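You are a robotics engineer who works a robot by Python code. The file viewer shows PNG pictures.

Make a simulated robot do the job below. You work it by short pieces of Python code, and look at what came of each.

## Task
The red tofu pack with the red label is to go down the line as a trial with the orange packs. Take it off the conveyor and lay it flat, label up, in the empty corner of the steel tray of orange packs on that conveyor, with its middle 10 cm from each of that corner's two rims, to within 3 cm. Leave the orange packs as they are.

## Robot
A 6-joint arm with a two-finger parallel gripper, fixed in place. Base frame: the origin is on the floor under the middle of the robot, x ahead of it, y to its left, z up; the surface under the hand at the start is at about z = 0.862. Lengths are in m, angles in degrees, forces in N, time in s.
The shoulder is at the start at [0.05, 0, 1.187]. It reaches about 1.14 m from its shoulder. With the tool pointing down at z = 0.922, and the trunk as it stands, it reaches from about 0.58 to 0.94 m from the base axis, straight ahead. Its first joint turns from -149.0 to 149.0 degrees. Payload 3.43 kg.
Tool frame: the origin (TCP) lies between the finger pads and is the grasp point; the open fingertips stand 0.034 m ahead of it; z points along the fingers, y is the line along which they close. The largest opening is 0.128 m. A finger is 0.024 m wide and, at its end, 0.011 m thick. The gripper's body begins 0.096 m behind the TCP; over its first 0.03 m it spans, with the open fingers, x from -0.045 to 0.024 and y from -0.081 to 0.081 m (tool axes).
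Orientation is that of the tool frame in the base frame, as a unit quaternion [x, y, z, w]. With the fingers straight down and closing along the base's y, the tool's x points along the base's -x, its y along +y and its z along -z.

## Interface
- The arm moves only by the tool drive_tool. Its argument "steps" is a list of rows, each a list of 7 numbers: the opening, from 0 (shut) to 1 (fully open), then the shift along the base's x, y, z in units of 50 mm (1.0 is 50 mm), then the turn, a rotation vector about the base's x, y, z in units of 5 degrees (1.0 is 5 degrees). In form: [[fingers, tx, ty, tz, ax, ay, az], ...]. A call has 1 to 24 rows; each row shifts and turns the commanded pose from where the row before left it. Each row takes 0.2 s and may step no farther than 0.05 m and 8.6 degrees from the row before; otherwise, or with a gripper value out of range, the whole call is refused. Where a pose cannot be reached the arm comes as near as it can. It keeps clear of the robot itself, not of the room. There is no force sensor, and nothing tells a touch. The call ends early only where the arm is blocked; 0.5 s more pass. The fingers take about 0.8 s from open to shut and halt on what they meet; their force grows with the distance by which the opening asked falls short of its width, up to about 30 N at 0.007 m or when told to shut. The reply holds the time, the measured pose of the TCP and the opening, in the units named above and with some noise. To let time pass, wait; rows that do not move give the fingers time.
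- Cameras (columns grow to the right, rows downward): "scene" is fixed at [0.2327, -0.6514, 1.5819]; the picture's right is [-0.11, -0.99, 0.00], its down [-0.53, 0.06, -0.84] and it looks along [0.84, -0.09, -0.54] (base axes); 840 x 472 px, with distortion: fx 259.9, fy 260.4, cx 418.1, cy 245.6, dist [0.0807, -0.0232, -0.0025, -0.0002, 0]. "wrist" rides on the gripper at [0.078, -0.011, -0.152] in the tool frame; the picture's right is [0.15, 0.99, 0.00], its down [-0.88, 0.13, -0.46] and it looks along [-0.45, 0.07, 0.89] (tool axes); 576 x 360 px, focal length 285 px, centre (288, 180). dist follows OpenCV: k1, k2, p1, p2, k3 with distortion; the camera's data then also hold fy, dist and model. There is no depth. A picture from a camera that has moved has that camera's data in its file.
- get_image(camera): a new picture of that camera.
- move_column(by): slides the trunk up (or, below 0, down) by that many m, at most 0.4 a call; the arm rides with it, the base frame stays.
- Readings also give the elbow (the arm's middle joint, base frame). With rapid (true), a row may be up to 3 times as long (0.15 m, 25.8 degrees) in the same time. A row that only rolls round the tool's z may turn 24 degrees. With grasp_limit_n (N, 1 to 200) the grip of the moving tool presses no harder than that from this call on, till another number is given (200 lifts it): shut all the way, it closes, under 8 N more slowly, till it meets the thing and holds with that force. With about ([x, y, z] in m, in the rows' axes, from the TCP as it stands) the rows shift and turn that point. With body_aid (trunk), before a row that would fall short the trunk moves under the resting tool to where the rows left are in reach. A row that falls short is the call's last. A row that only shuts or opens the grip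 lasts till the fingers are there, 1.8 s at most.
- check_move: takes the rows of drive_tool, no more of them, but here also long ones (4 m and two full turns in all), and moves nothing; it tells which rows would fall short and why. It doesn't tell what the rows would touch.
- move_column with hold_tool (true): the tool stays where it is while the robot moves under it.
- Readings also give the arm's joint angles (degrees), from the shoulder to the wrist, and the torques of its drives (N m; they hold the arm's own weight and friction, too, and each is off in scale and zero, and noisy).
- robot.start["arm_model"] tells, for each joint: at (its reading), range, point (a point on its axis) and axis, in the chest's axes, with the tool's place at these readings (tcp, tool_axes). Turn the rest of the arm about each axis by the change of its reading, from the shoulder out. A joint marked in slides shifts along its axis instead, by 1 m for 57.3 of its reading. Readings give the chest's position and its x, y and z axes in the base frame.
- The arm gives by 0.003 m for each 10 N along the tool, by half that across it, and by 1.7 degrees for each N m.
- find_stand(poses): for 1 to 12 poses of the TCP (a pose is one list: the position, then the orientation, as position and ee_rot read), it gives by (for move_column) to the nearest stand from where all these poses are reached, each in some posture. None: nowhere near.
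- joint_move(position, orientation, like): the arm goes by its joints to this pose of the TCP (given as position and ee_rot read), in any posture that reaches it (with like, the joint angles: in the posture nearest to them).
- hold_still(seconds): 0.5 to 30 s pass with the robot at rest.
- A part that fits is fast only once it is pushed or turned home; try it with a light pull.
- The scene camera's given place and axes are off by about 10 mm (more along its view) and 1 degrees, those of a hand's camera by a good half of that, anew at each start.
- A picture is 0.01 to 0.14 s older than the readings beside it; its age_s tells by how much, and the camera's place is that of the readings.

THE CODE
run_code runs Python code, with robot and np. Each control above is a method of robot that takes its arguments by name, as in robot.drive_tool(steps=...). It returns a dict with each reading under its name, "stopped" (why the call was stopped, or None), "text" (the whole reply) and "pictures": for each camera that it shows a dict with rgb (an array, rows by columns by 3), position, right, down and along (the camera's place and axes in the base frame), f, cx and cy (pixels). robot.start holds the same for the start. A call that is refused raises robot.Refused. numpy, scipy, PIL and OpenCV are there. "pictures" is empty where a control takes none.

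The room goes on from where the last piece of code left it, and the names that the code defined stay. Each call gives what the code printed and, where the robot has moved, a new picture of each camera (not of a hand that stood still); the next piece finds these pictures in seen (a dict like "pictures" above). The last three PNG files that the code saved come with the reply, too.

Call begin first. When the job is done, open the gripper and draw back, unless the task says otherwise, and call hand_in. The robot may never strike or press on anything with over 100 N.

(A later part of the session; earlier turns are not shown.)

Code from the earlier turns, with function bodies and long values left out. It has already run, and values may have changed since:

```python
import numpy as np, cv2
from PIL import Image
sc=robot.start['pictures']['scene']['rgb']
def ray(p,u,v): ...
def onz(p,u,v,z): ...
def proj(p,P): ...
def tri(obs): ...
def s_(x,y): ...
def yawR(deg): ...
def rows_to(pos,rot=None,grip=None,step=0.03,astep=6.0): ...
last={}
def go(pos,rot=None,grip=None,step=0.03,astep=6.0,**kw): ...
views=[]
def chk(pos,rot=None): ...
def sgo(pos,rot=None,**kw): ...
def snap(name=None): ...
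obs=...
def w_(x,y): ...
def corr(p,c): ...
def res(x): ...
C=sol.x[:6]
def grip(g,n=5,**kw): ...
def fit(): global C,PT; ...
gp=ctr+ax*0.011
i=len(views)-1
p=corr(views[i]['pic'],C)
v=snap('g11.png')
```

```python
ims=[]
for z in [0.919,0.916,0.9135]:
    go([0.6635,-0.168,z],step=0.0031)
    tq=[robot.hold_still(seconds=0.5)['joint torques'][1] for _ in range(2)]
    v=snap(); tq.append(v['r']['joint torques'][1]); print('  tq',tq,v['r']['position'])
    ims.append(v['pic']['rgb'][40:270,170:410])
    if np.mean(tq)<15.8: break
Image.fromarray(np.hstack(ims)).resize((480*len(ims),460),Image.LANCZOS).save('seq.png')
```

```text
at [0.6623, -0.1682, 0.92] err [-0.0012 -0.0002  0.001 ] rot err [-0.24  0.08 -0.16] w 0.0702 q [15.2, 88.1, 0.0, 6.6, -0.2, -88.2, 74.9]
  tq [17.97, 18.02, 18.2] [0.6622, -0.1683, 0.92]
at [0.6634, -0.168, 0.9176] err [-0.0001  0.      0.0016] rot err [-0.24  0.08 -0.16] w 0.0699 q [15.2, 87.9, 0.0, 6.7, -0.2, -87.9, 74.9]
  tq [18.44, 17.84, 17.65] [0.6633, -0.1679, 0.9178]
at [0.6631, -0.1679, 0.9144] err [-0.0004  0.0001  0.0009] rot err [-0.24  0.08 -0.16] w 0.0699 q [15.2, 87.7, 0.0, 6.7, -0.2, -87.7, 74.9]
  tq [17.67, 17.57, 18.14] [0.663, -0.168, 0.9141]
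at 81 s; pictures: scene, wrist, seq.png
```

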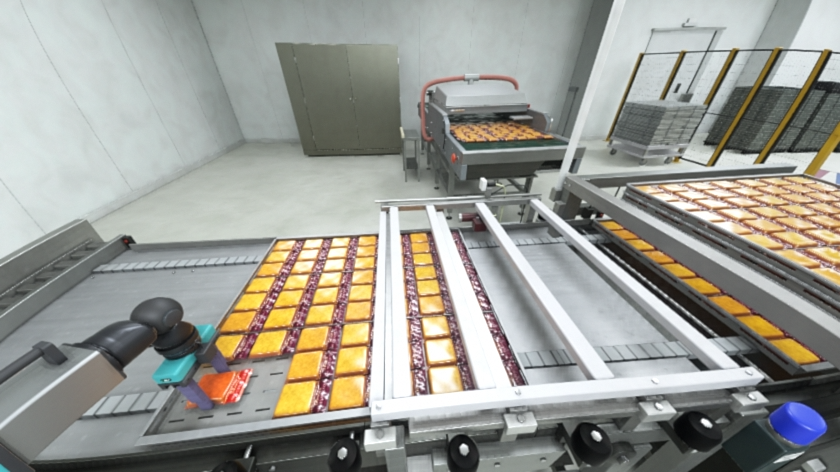

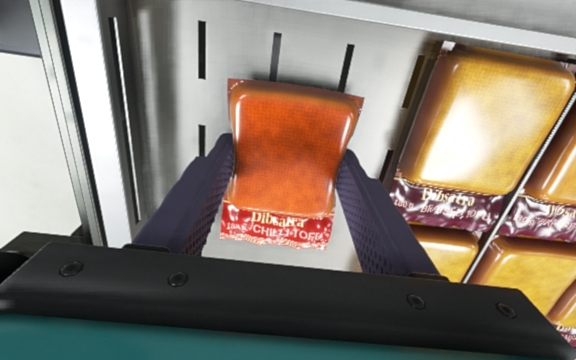

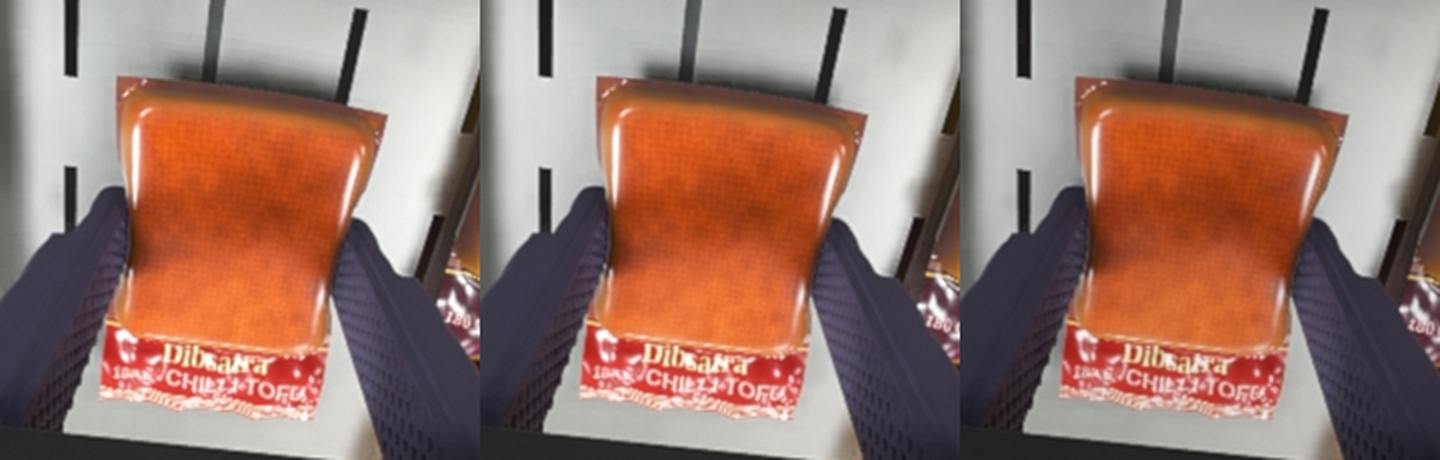

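```python
go([0.6635,-0.168,0.912],step=0.0031); print(last['joint torques'])
grip(0.62,n=2); grip(0.78,n=3)
v=snap('g12.png'); print(v['r']['text'])
```

```text
at [0.6626, -0.1665, 0.9136] err [-0.0009  0.0015  0.0016] rot err [-0.24  0.08 -0.16] w 0.0699 q [15.2, 87.6, 0.0, 6.7, -0.2, -87.6, 74.9]
[1.6, 16.88, 0.93, -1.28, -0.21, -0.35, 0.09]
grip 0.0798 [0.6626, -0.1686, 0.9115] None [1.06, 17.02, 0.9, -0.89, -0.25, -0.41, 0.0]
grip 0.1001 [0.6625, -0.1685, 0.9114] None [1.84, 16.72, 0.99, -1.51, -0.27, -0.36, -0.05]
time: 83.7
position: [0.6625, -0.1685, 0.9114]
ee_rot: [0.708, 0.706, -0.002, 0.001]
gripper_width: 0.1001
joint angles: [15.2, 87.5, 0.0, 6.6, -0.2, -87.5, 74.9]
joint torques: [1.59, 17.3, 0.97, -1.32, -0.26, -0.36, 0.04]
elbow: [0.5672, -0.1427, 1.1634]
trunk travel left (down, up): [-0.662, 0.048]
chest position: [-0.0007, 0.0002, 1.1868]
chest axes: [[1.0, 0.0, 0.0001], [0.0, 1.0, 0.0], [-0.0001, 0.0, 1.0]]
at 84 s; pictures: scene, wrist, g12.png
```

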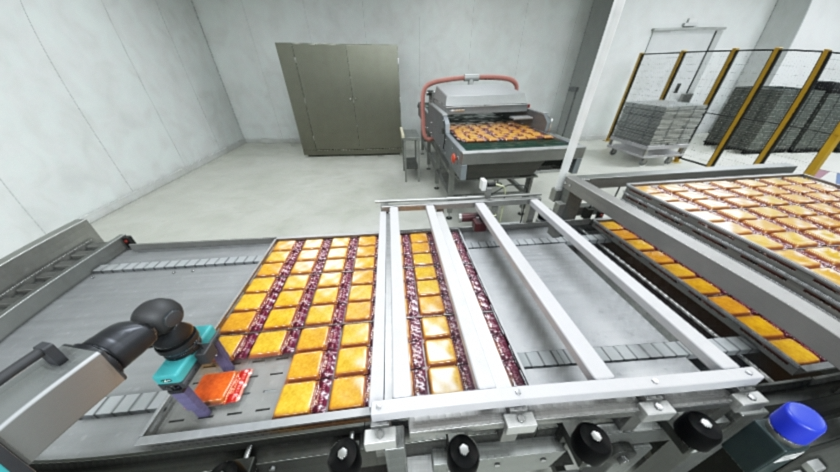

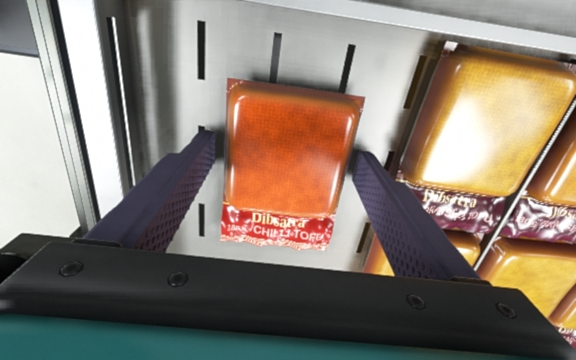

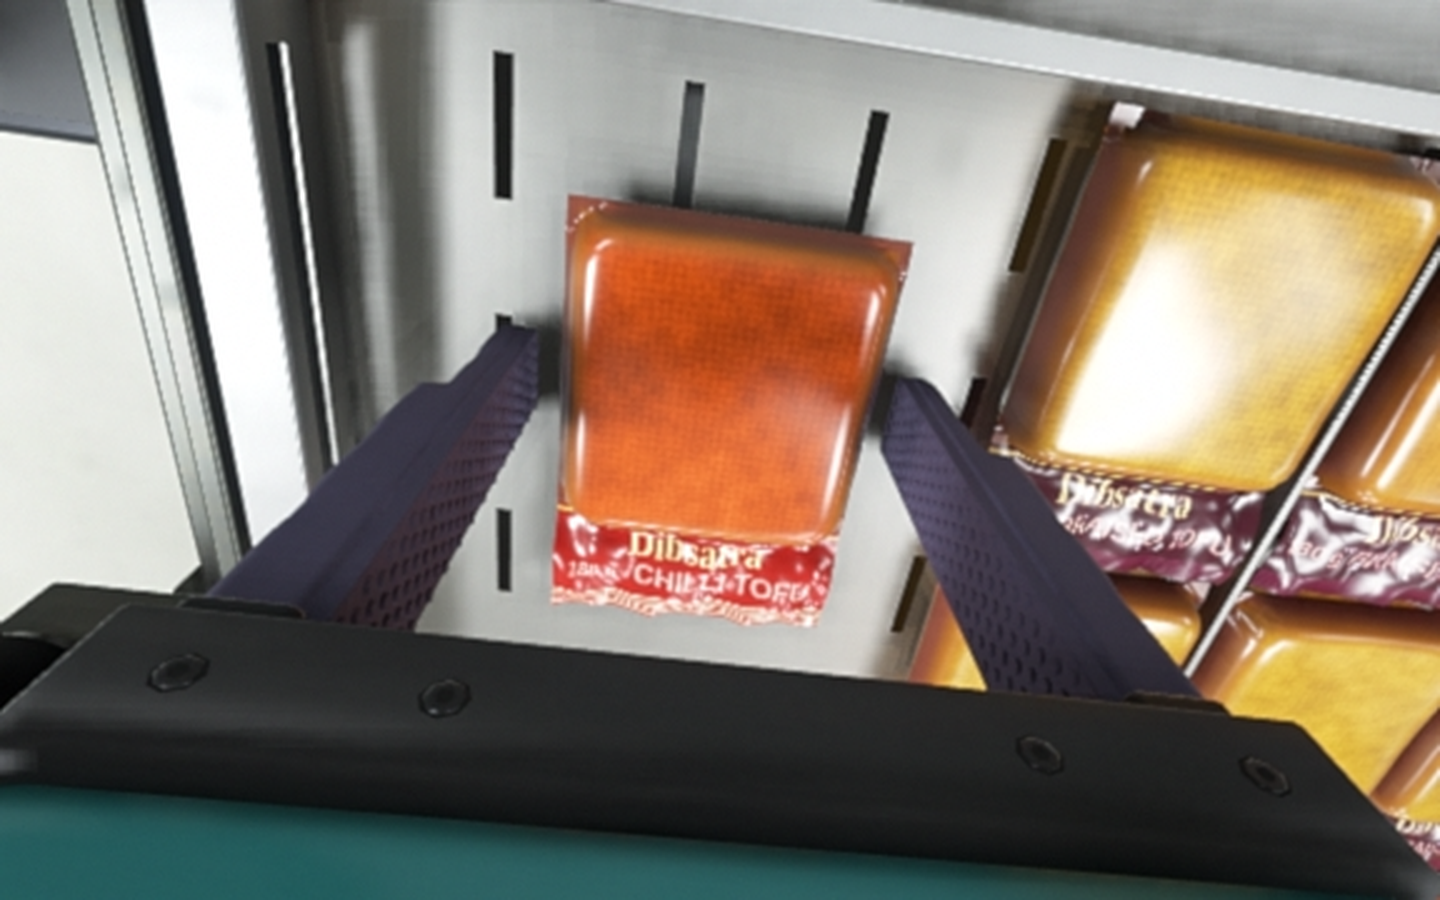

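```python
sgo([0.6635,-0.168,0.96],step=0.008)
sgo([0.6635,-0.168,1.03],step=0.02)
grip(1.0,n=2)
sgo([0.66,-0.11,1.08]); v=snap('f1.png')
Image.fromarray(np.hstack([views[7]['pic']['rgb'],v['pic']['rgb']])).resize((1728,540),Image.LANCZOS).save('cmp.png')
```

```text
at [0.6629, -0.167, 0.9614] err [-0.0006  0.001   0.0014] rot err [-0.24  0.08 -0.16] w 0.1001 q [15.2, 91.9, 0.0, 6.6, -0.2, -91.9, 74.9]
at [0.6619, -0.1684, 1.0312] err [-0.0016 -0.0004  0.0012] rot err [-0.32 -0.   -0.16] w 0.1001 q [15.2, 98.1, 0.0, 7.0, -0.2, -98.1, 74.9]
grip 0.1279 [0.6619, -0.1684, 1.0308] None [0.74, 16.38, 0.54, 3.96, -0.24, -0.39, 0.02]
at [0.6593, -0.1102, 1.0825] err [-0.0007 -0.0002  0.0025] rot err [-0.41  0.08 -0.16] w 0.1279 q [10.2, 102.9, 0.0, 6.6, -0.3, -102.9, 79.9]
at 89 s; pictures: scene, wrist, f1.png, cmp.png
```

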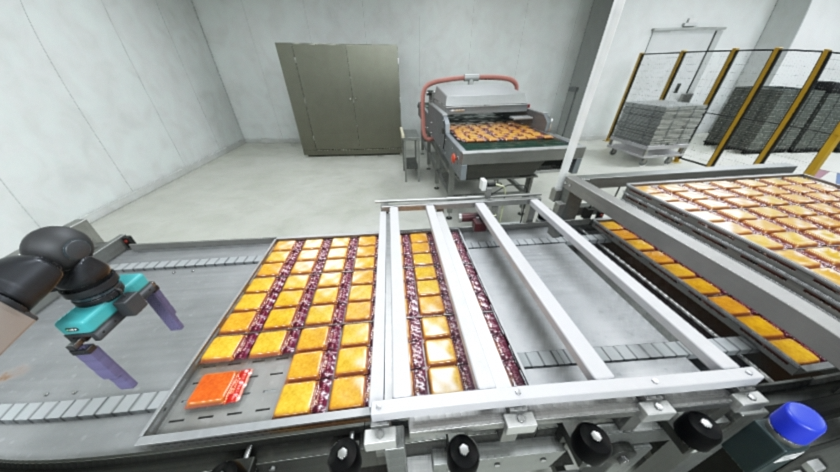

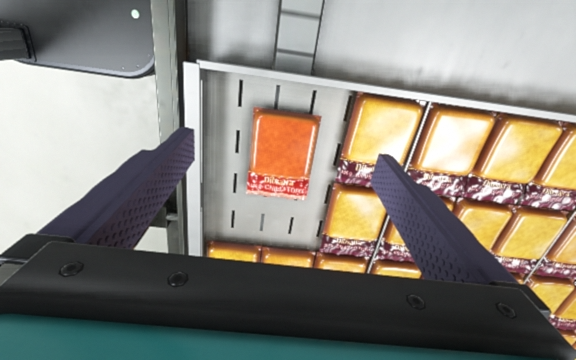

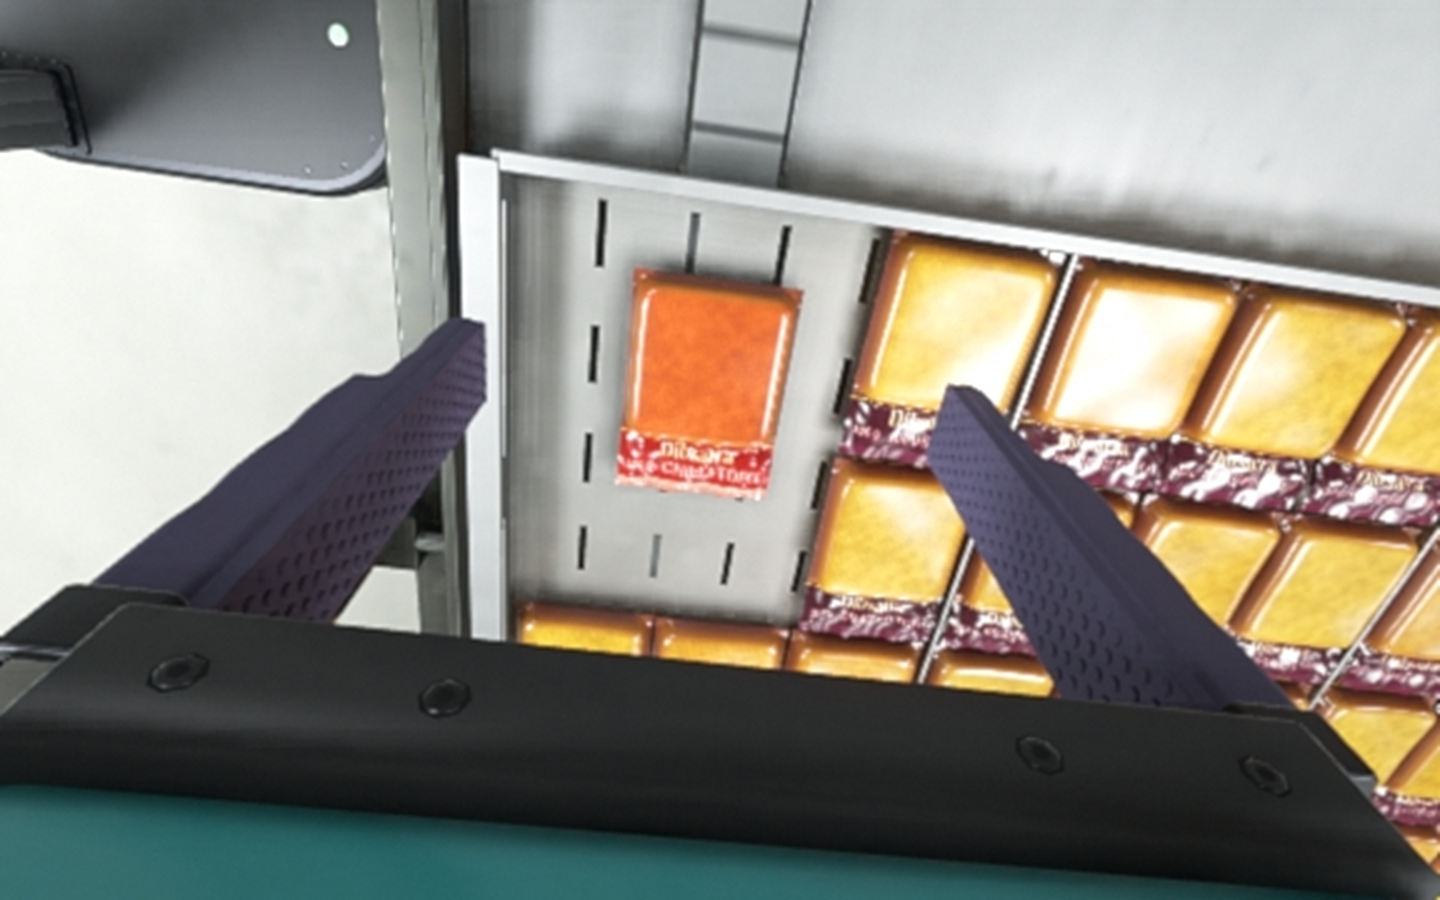

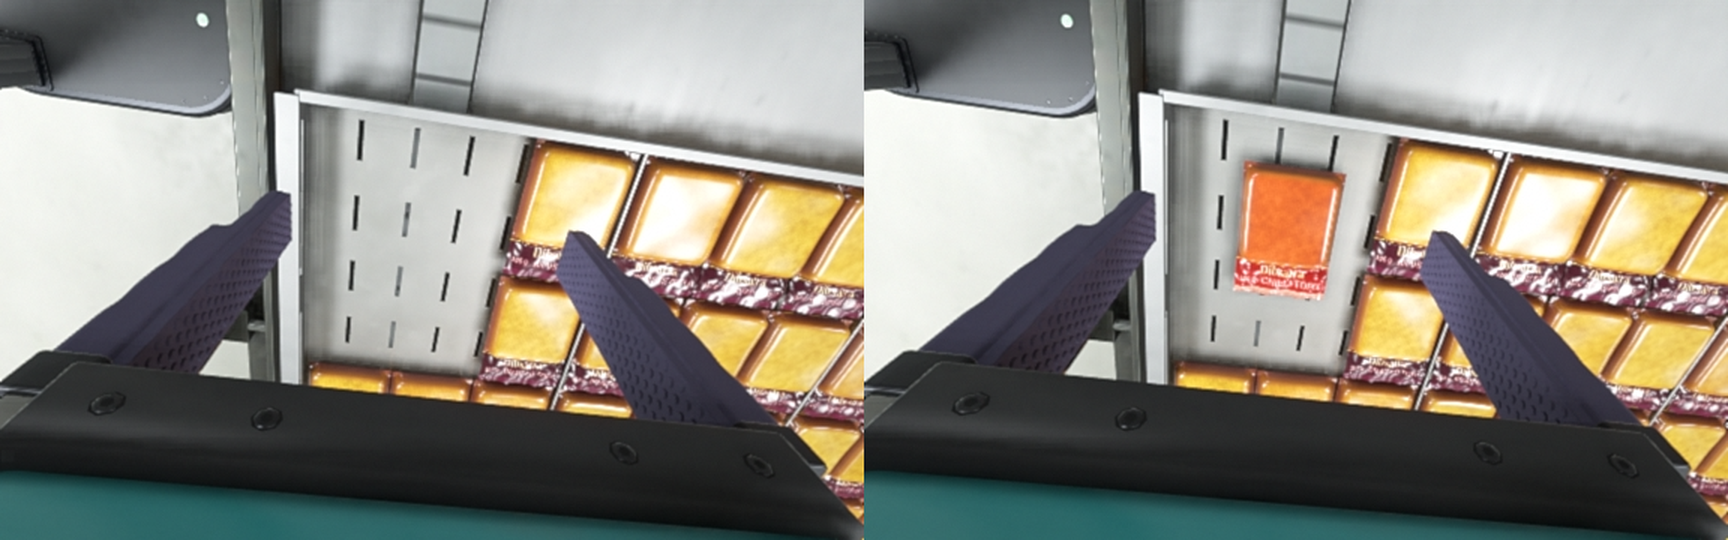

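```python
p=corr(views[-1]['pic'],C);p0=corr(views[-2]['pic'],C)
a={'A':(635,268),'B':(803,290),'C':(765,499),'D':(615,483)}
b={'A':(568,195),'B':(912,242),'C':(817,627),'D':(551,602)}
Q={k:tri([(p,*w_(*a[k])),(p0,*w_(*b[k]))])[0] for k in a};print(Q)
m=np.mean(list(Q.values()),0);c=onz(p,*w_(499,169),0.913)
print('middle',m,'inner corner',c,'to near rim',m[0]-c[0],'to left rim',c[1]-m[1])
sgo([0.76,0.15,1.14])
robot.hold_still(seconds=1.0)
s=robot.get_image(camera='scene')['pictures']['scene']['rgb']
Image.fromarray(np.hstack([sc[220:472,90:440],s[220:472,90:440]])).resize((1750,630),Image.LANCZOS).save('s.png')
```

```text
{'A': array([ 0.6214, -0.1171,  0.8923]), 'B': array([ 0.7018, -0.1161,  0.8967]), 'C': array([ 0.7051, -0.2414,  0.8857]), 'D': array([ 0.6186, -0.2444,  0.8826])}
middle [ 0.6617 -0.1797  0.8893] inner corner [ 0.5624 -0.0785  0.913 ] to near rim 0.09932397044915209 to left rim 0.10127706245957258
at [0.7584, 0.1494, 1.1408] err [-0.0016 -0.0006  0.0008] rot err [-0.49  0.16 -0.16] w 0.1279 q [-12.0, 105.4, 0.0, 13.3, -0.4, -105.7, 102.1]
at 93 s; pictures: scene, wrist, s.png
```

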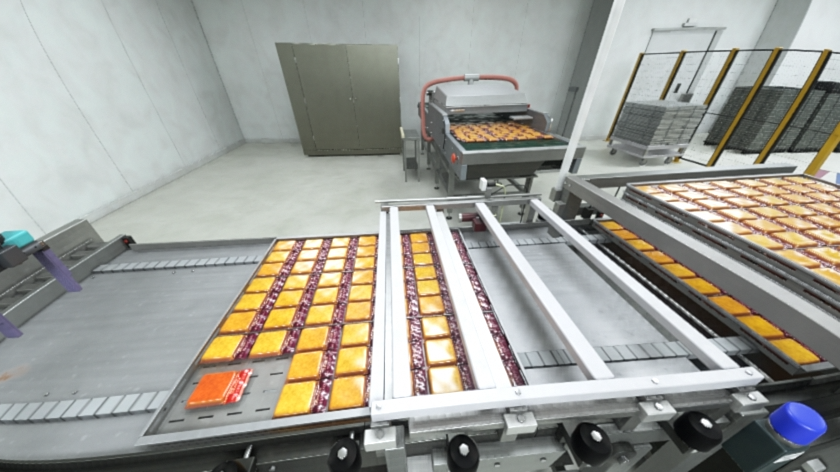

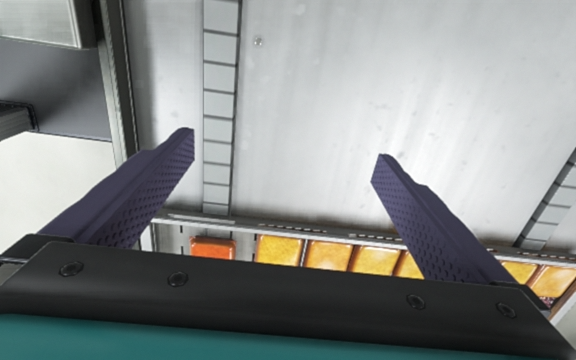

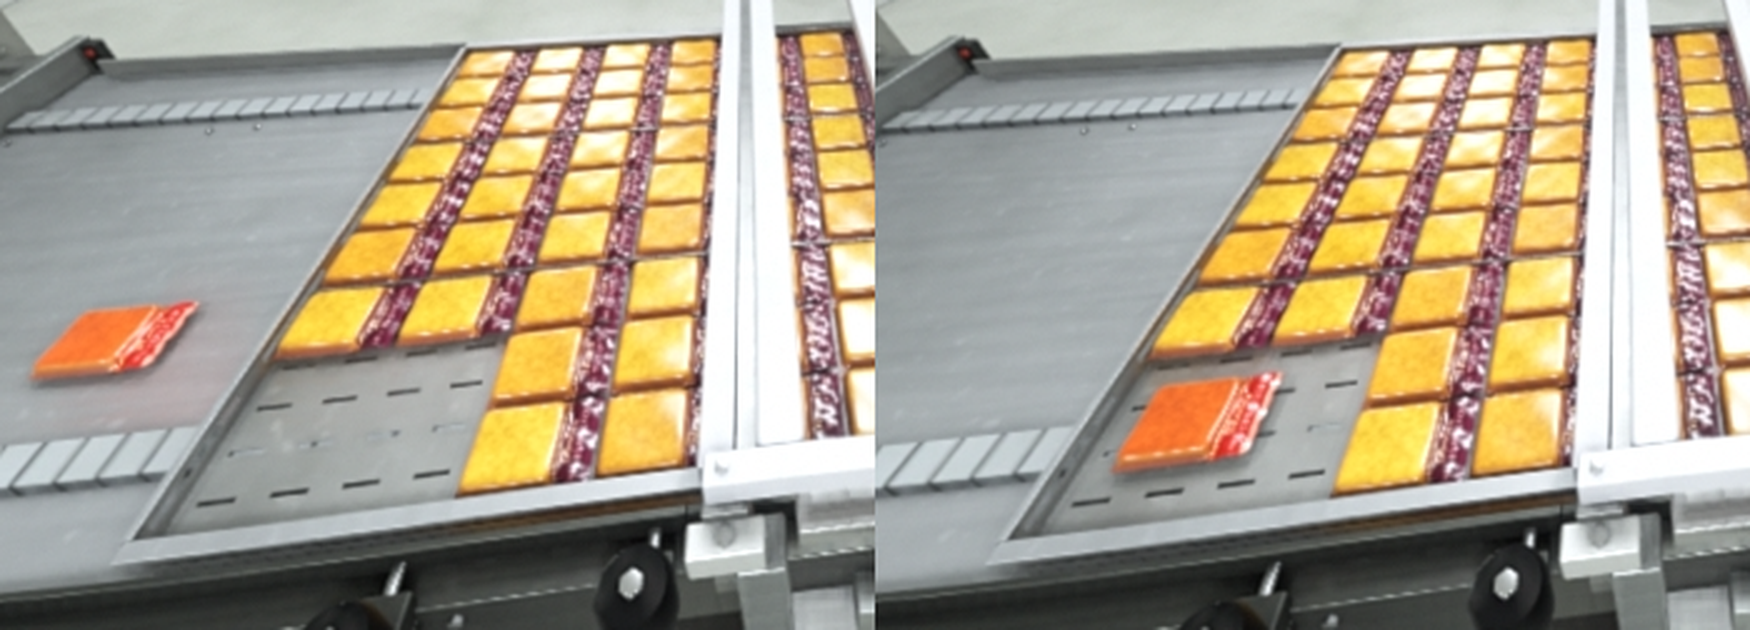

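Request:
hand_in()

```text
Handed in.
```

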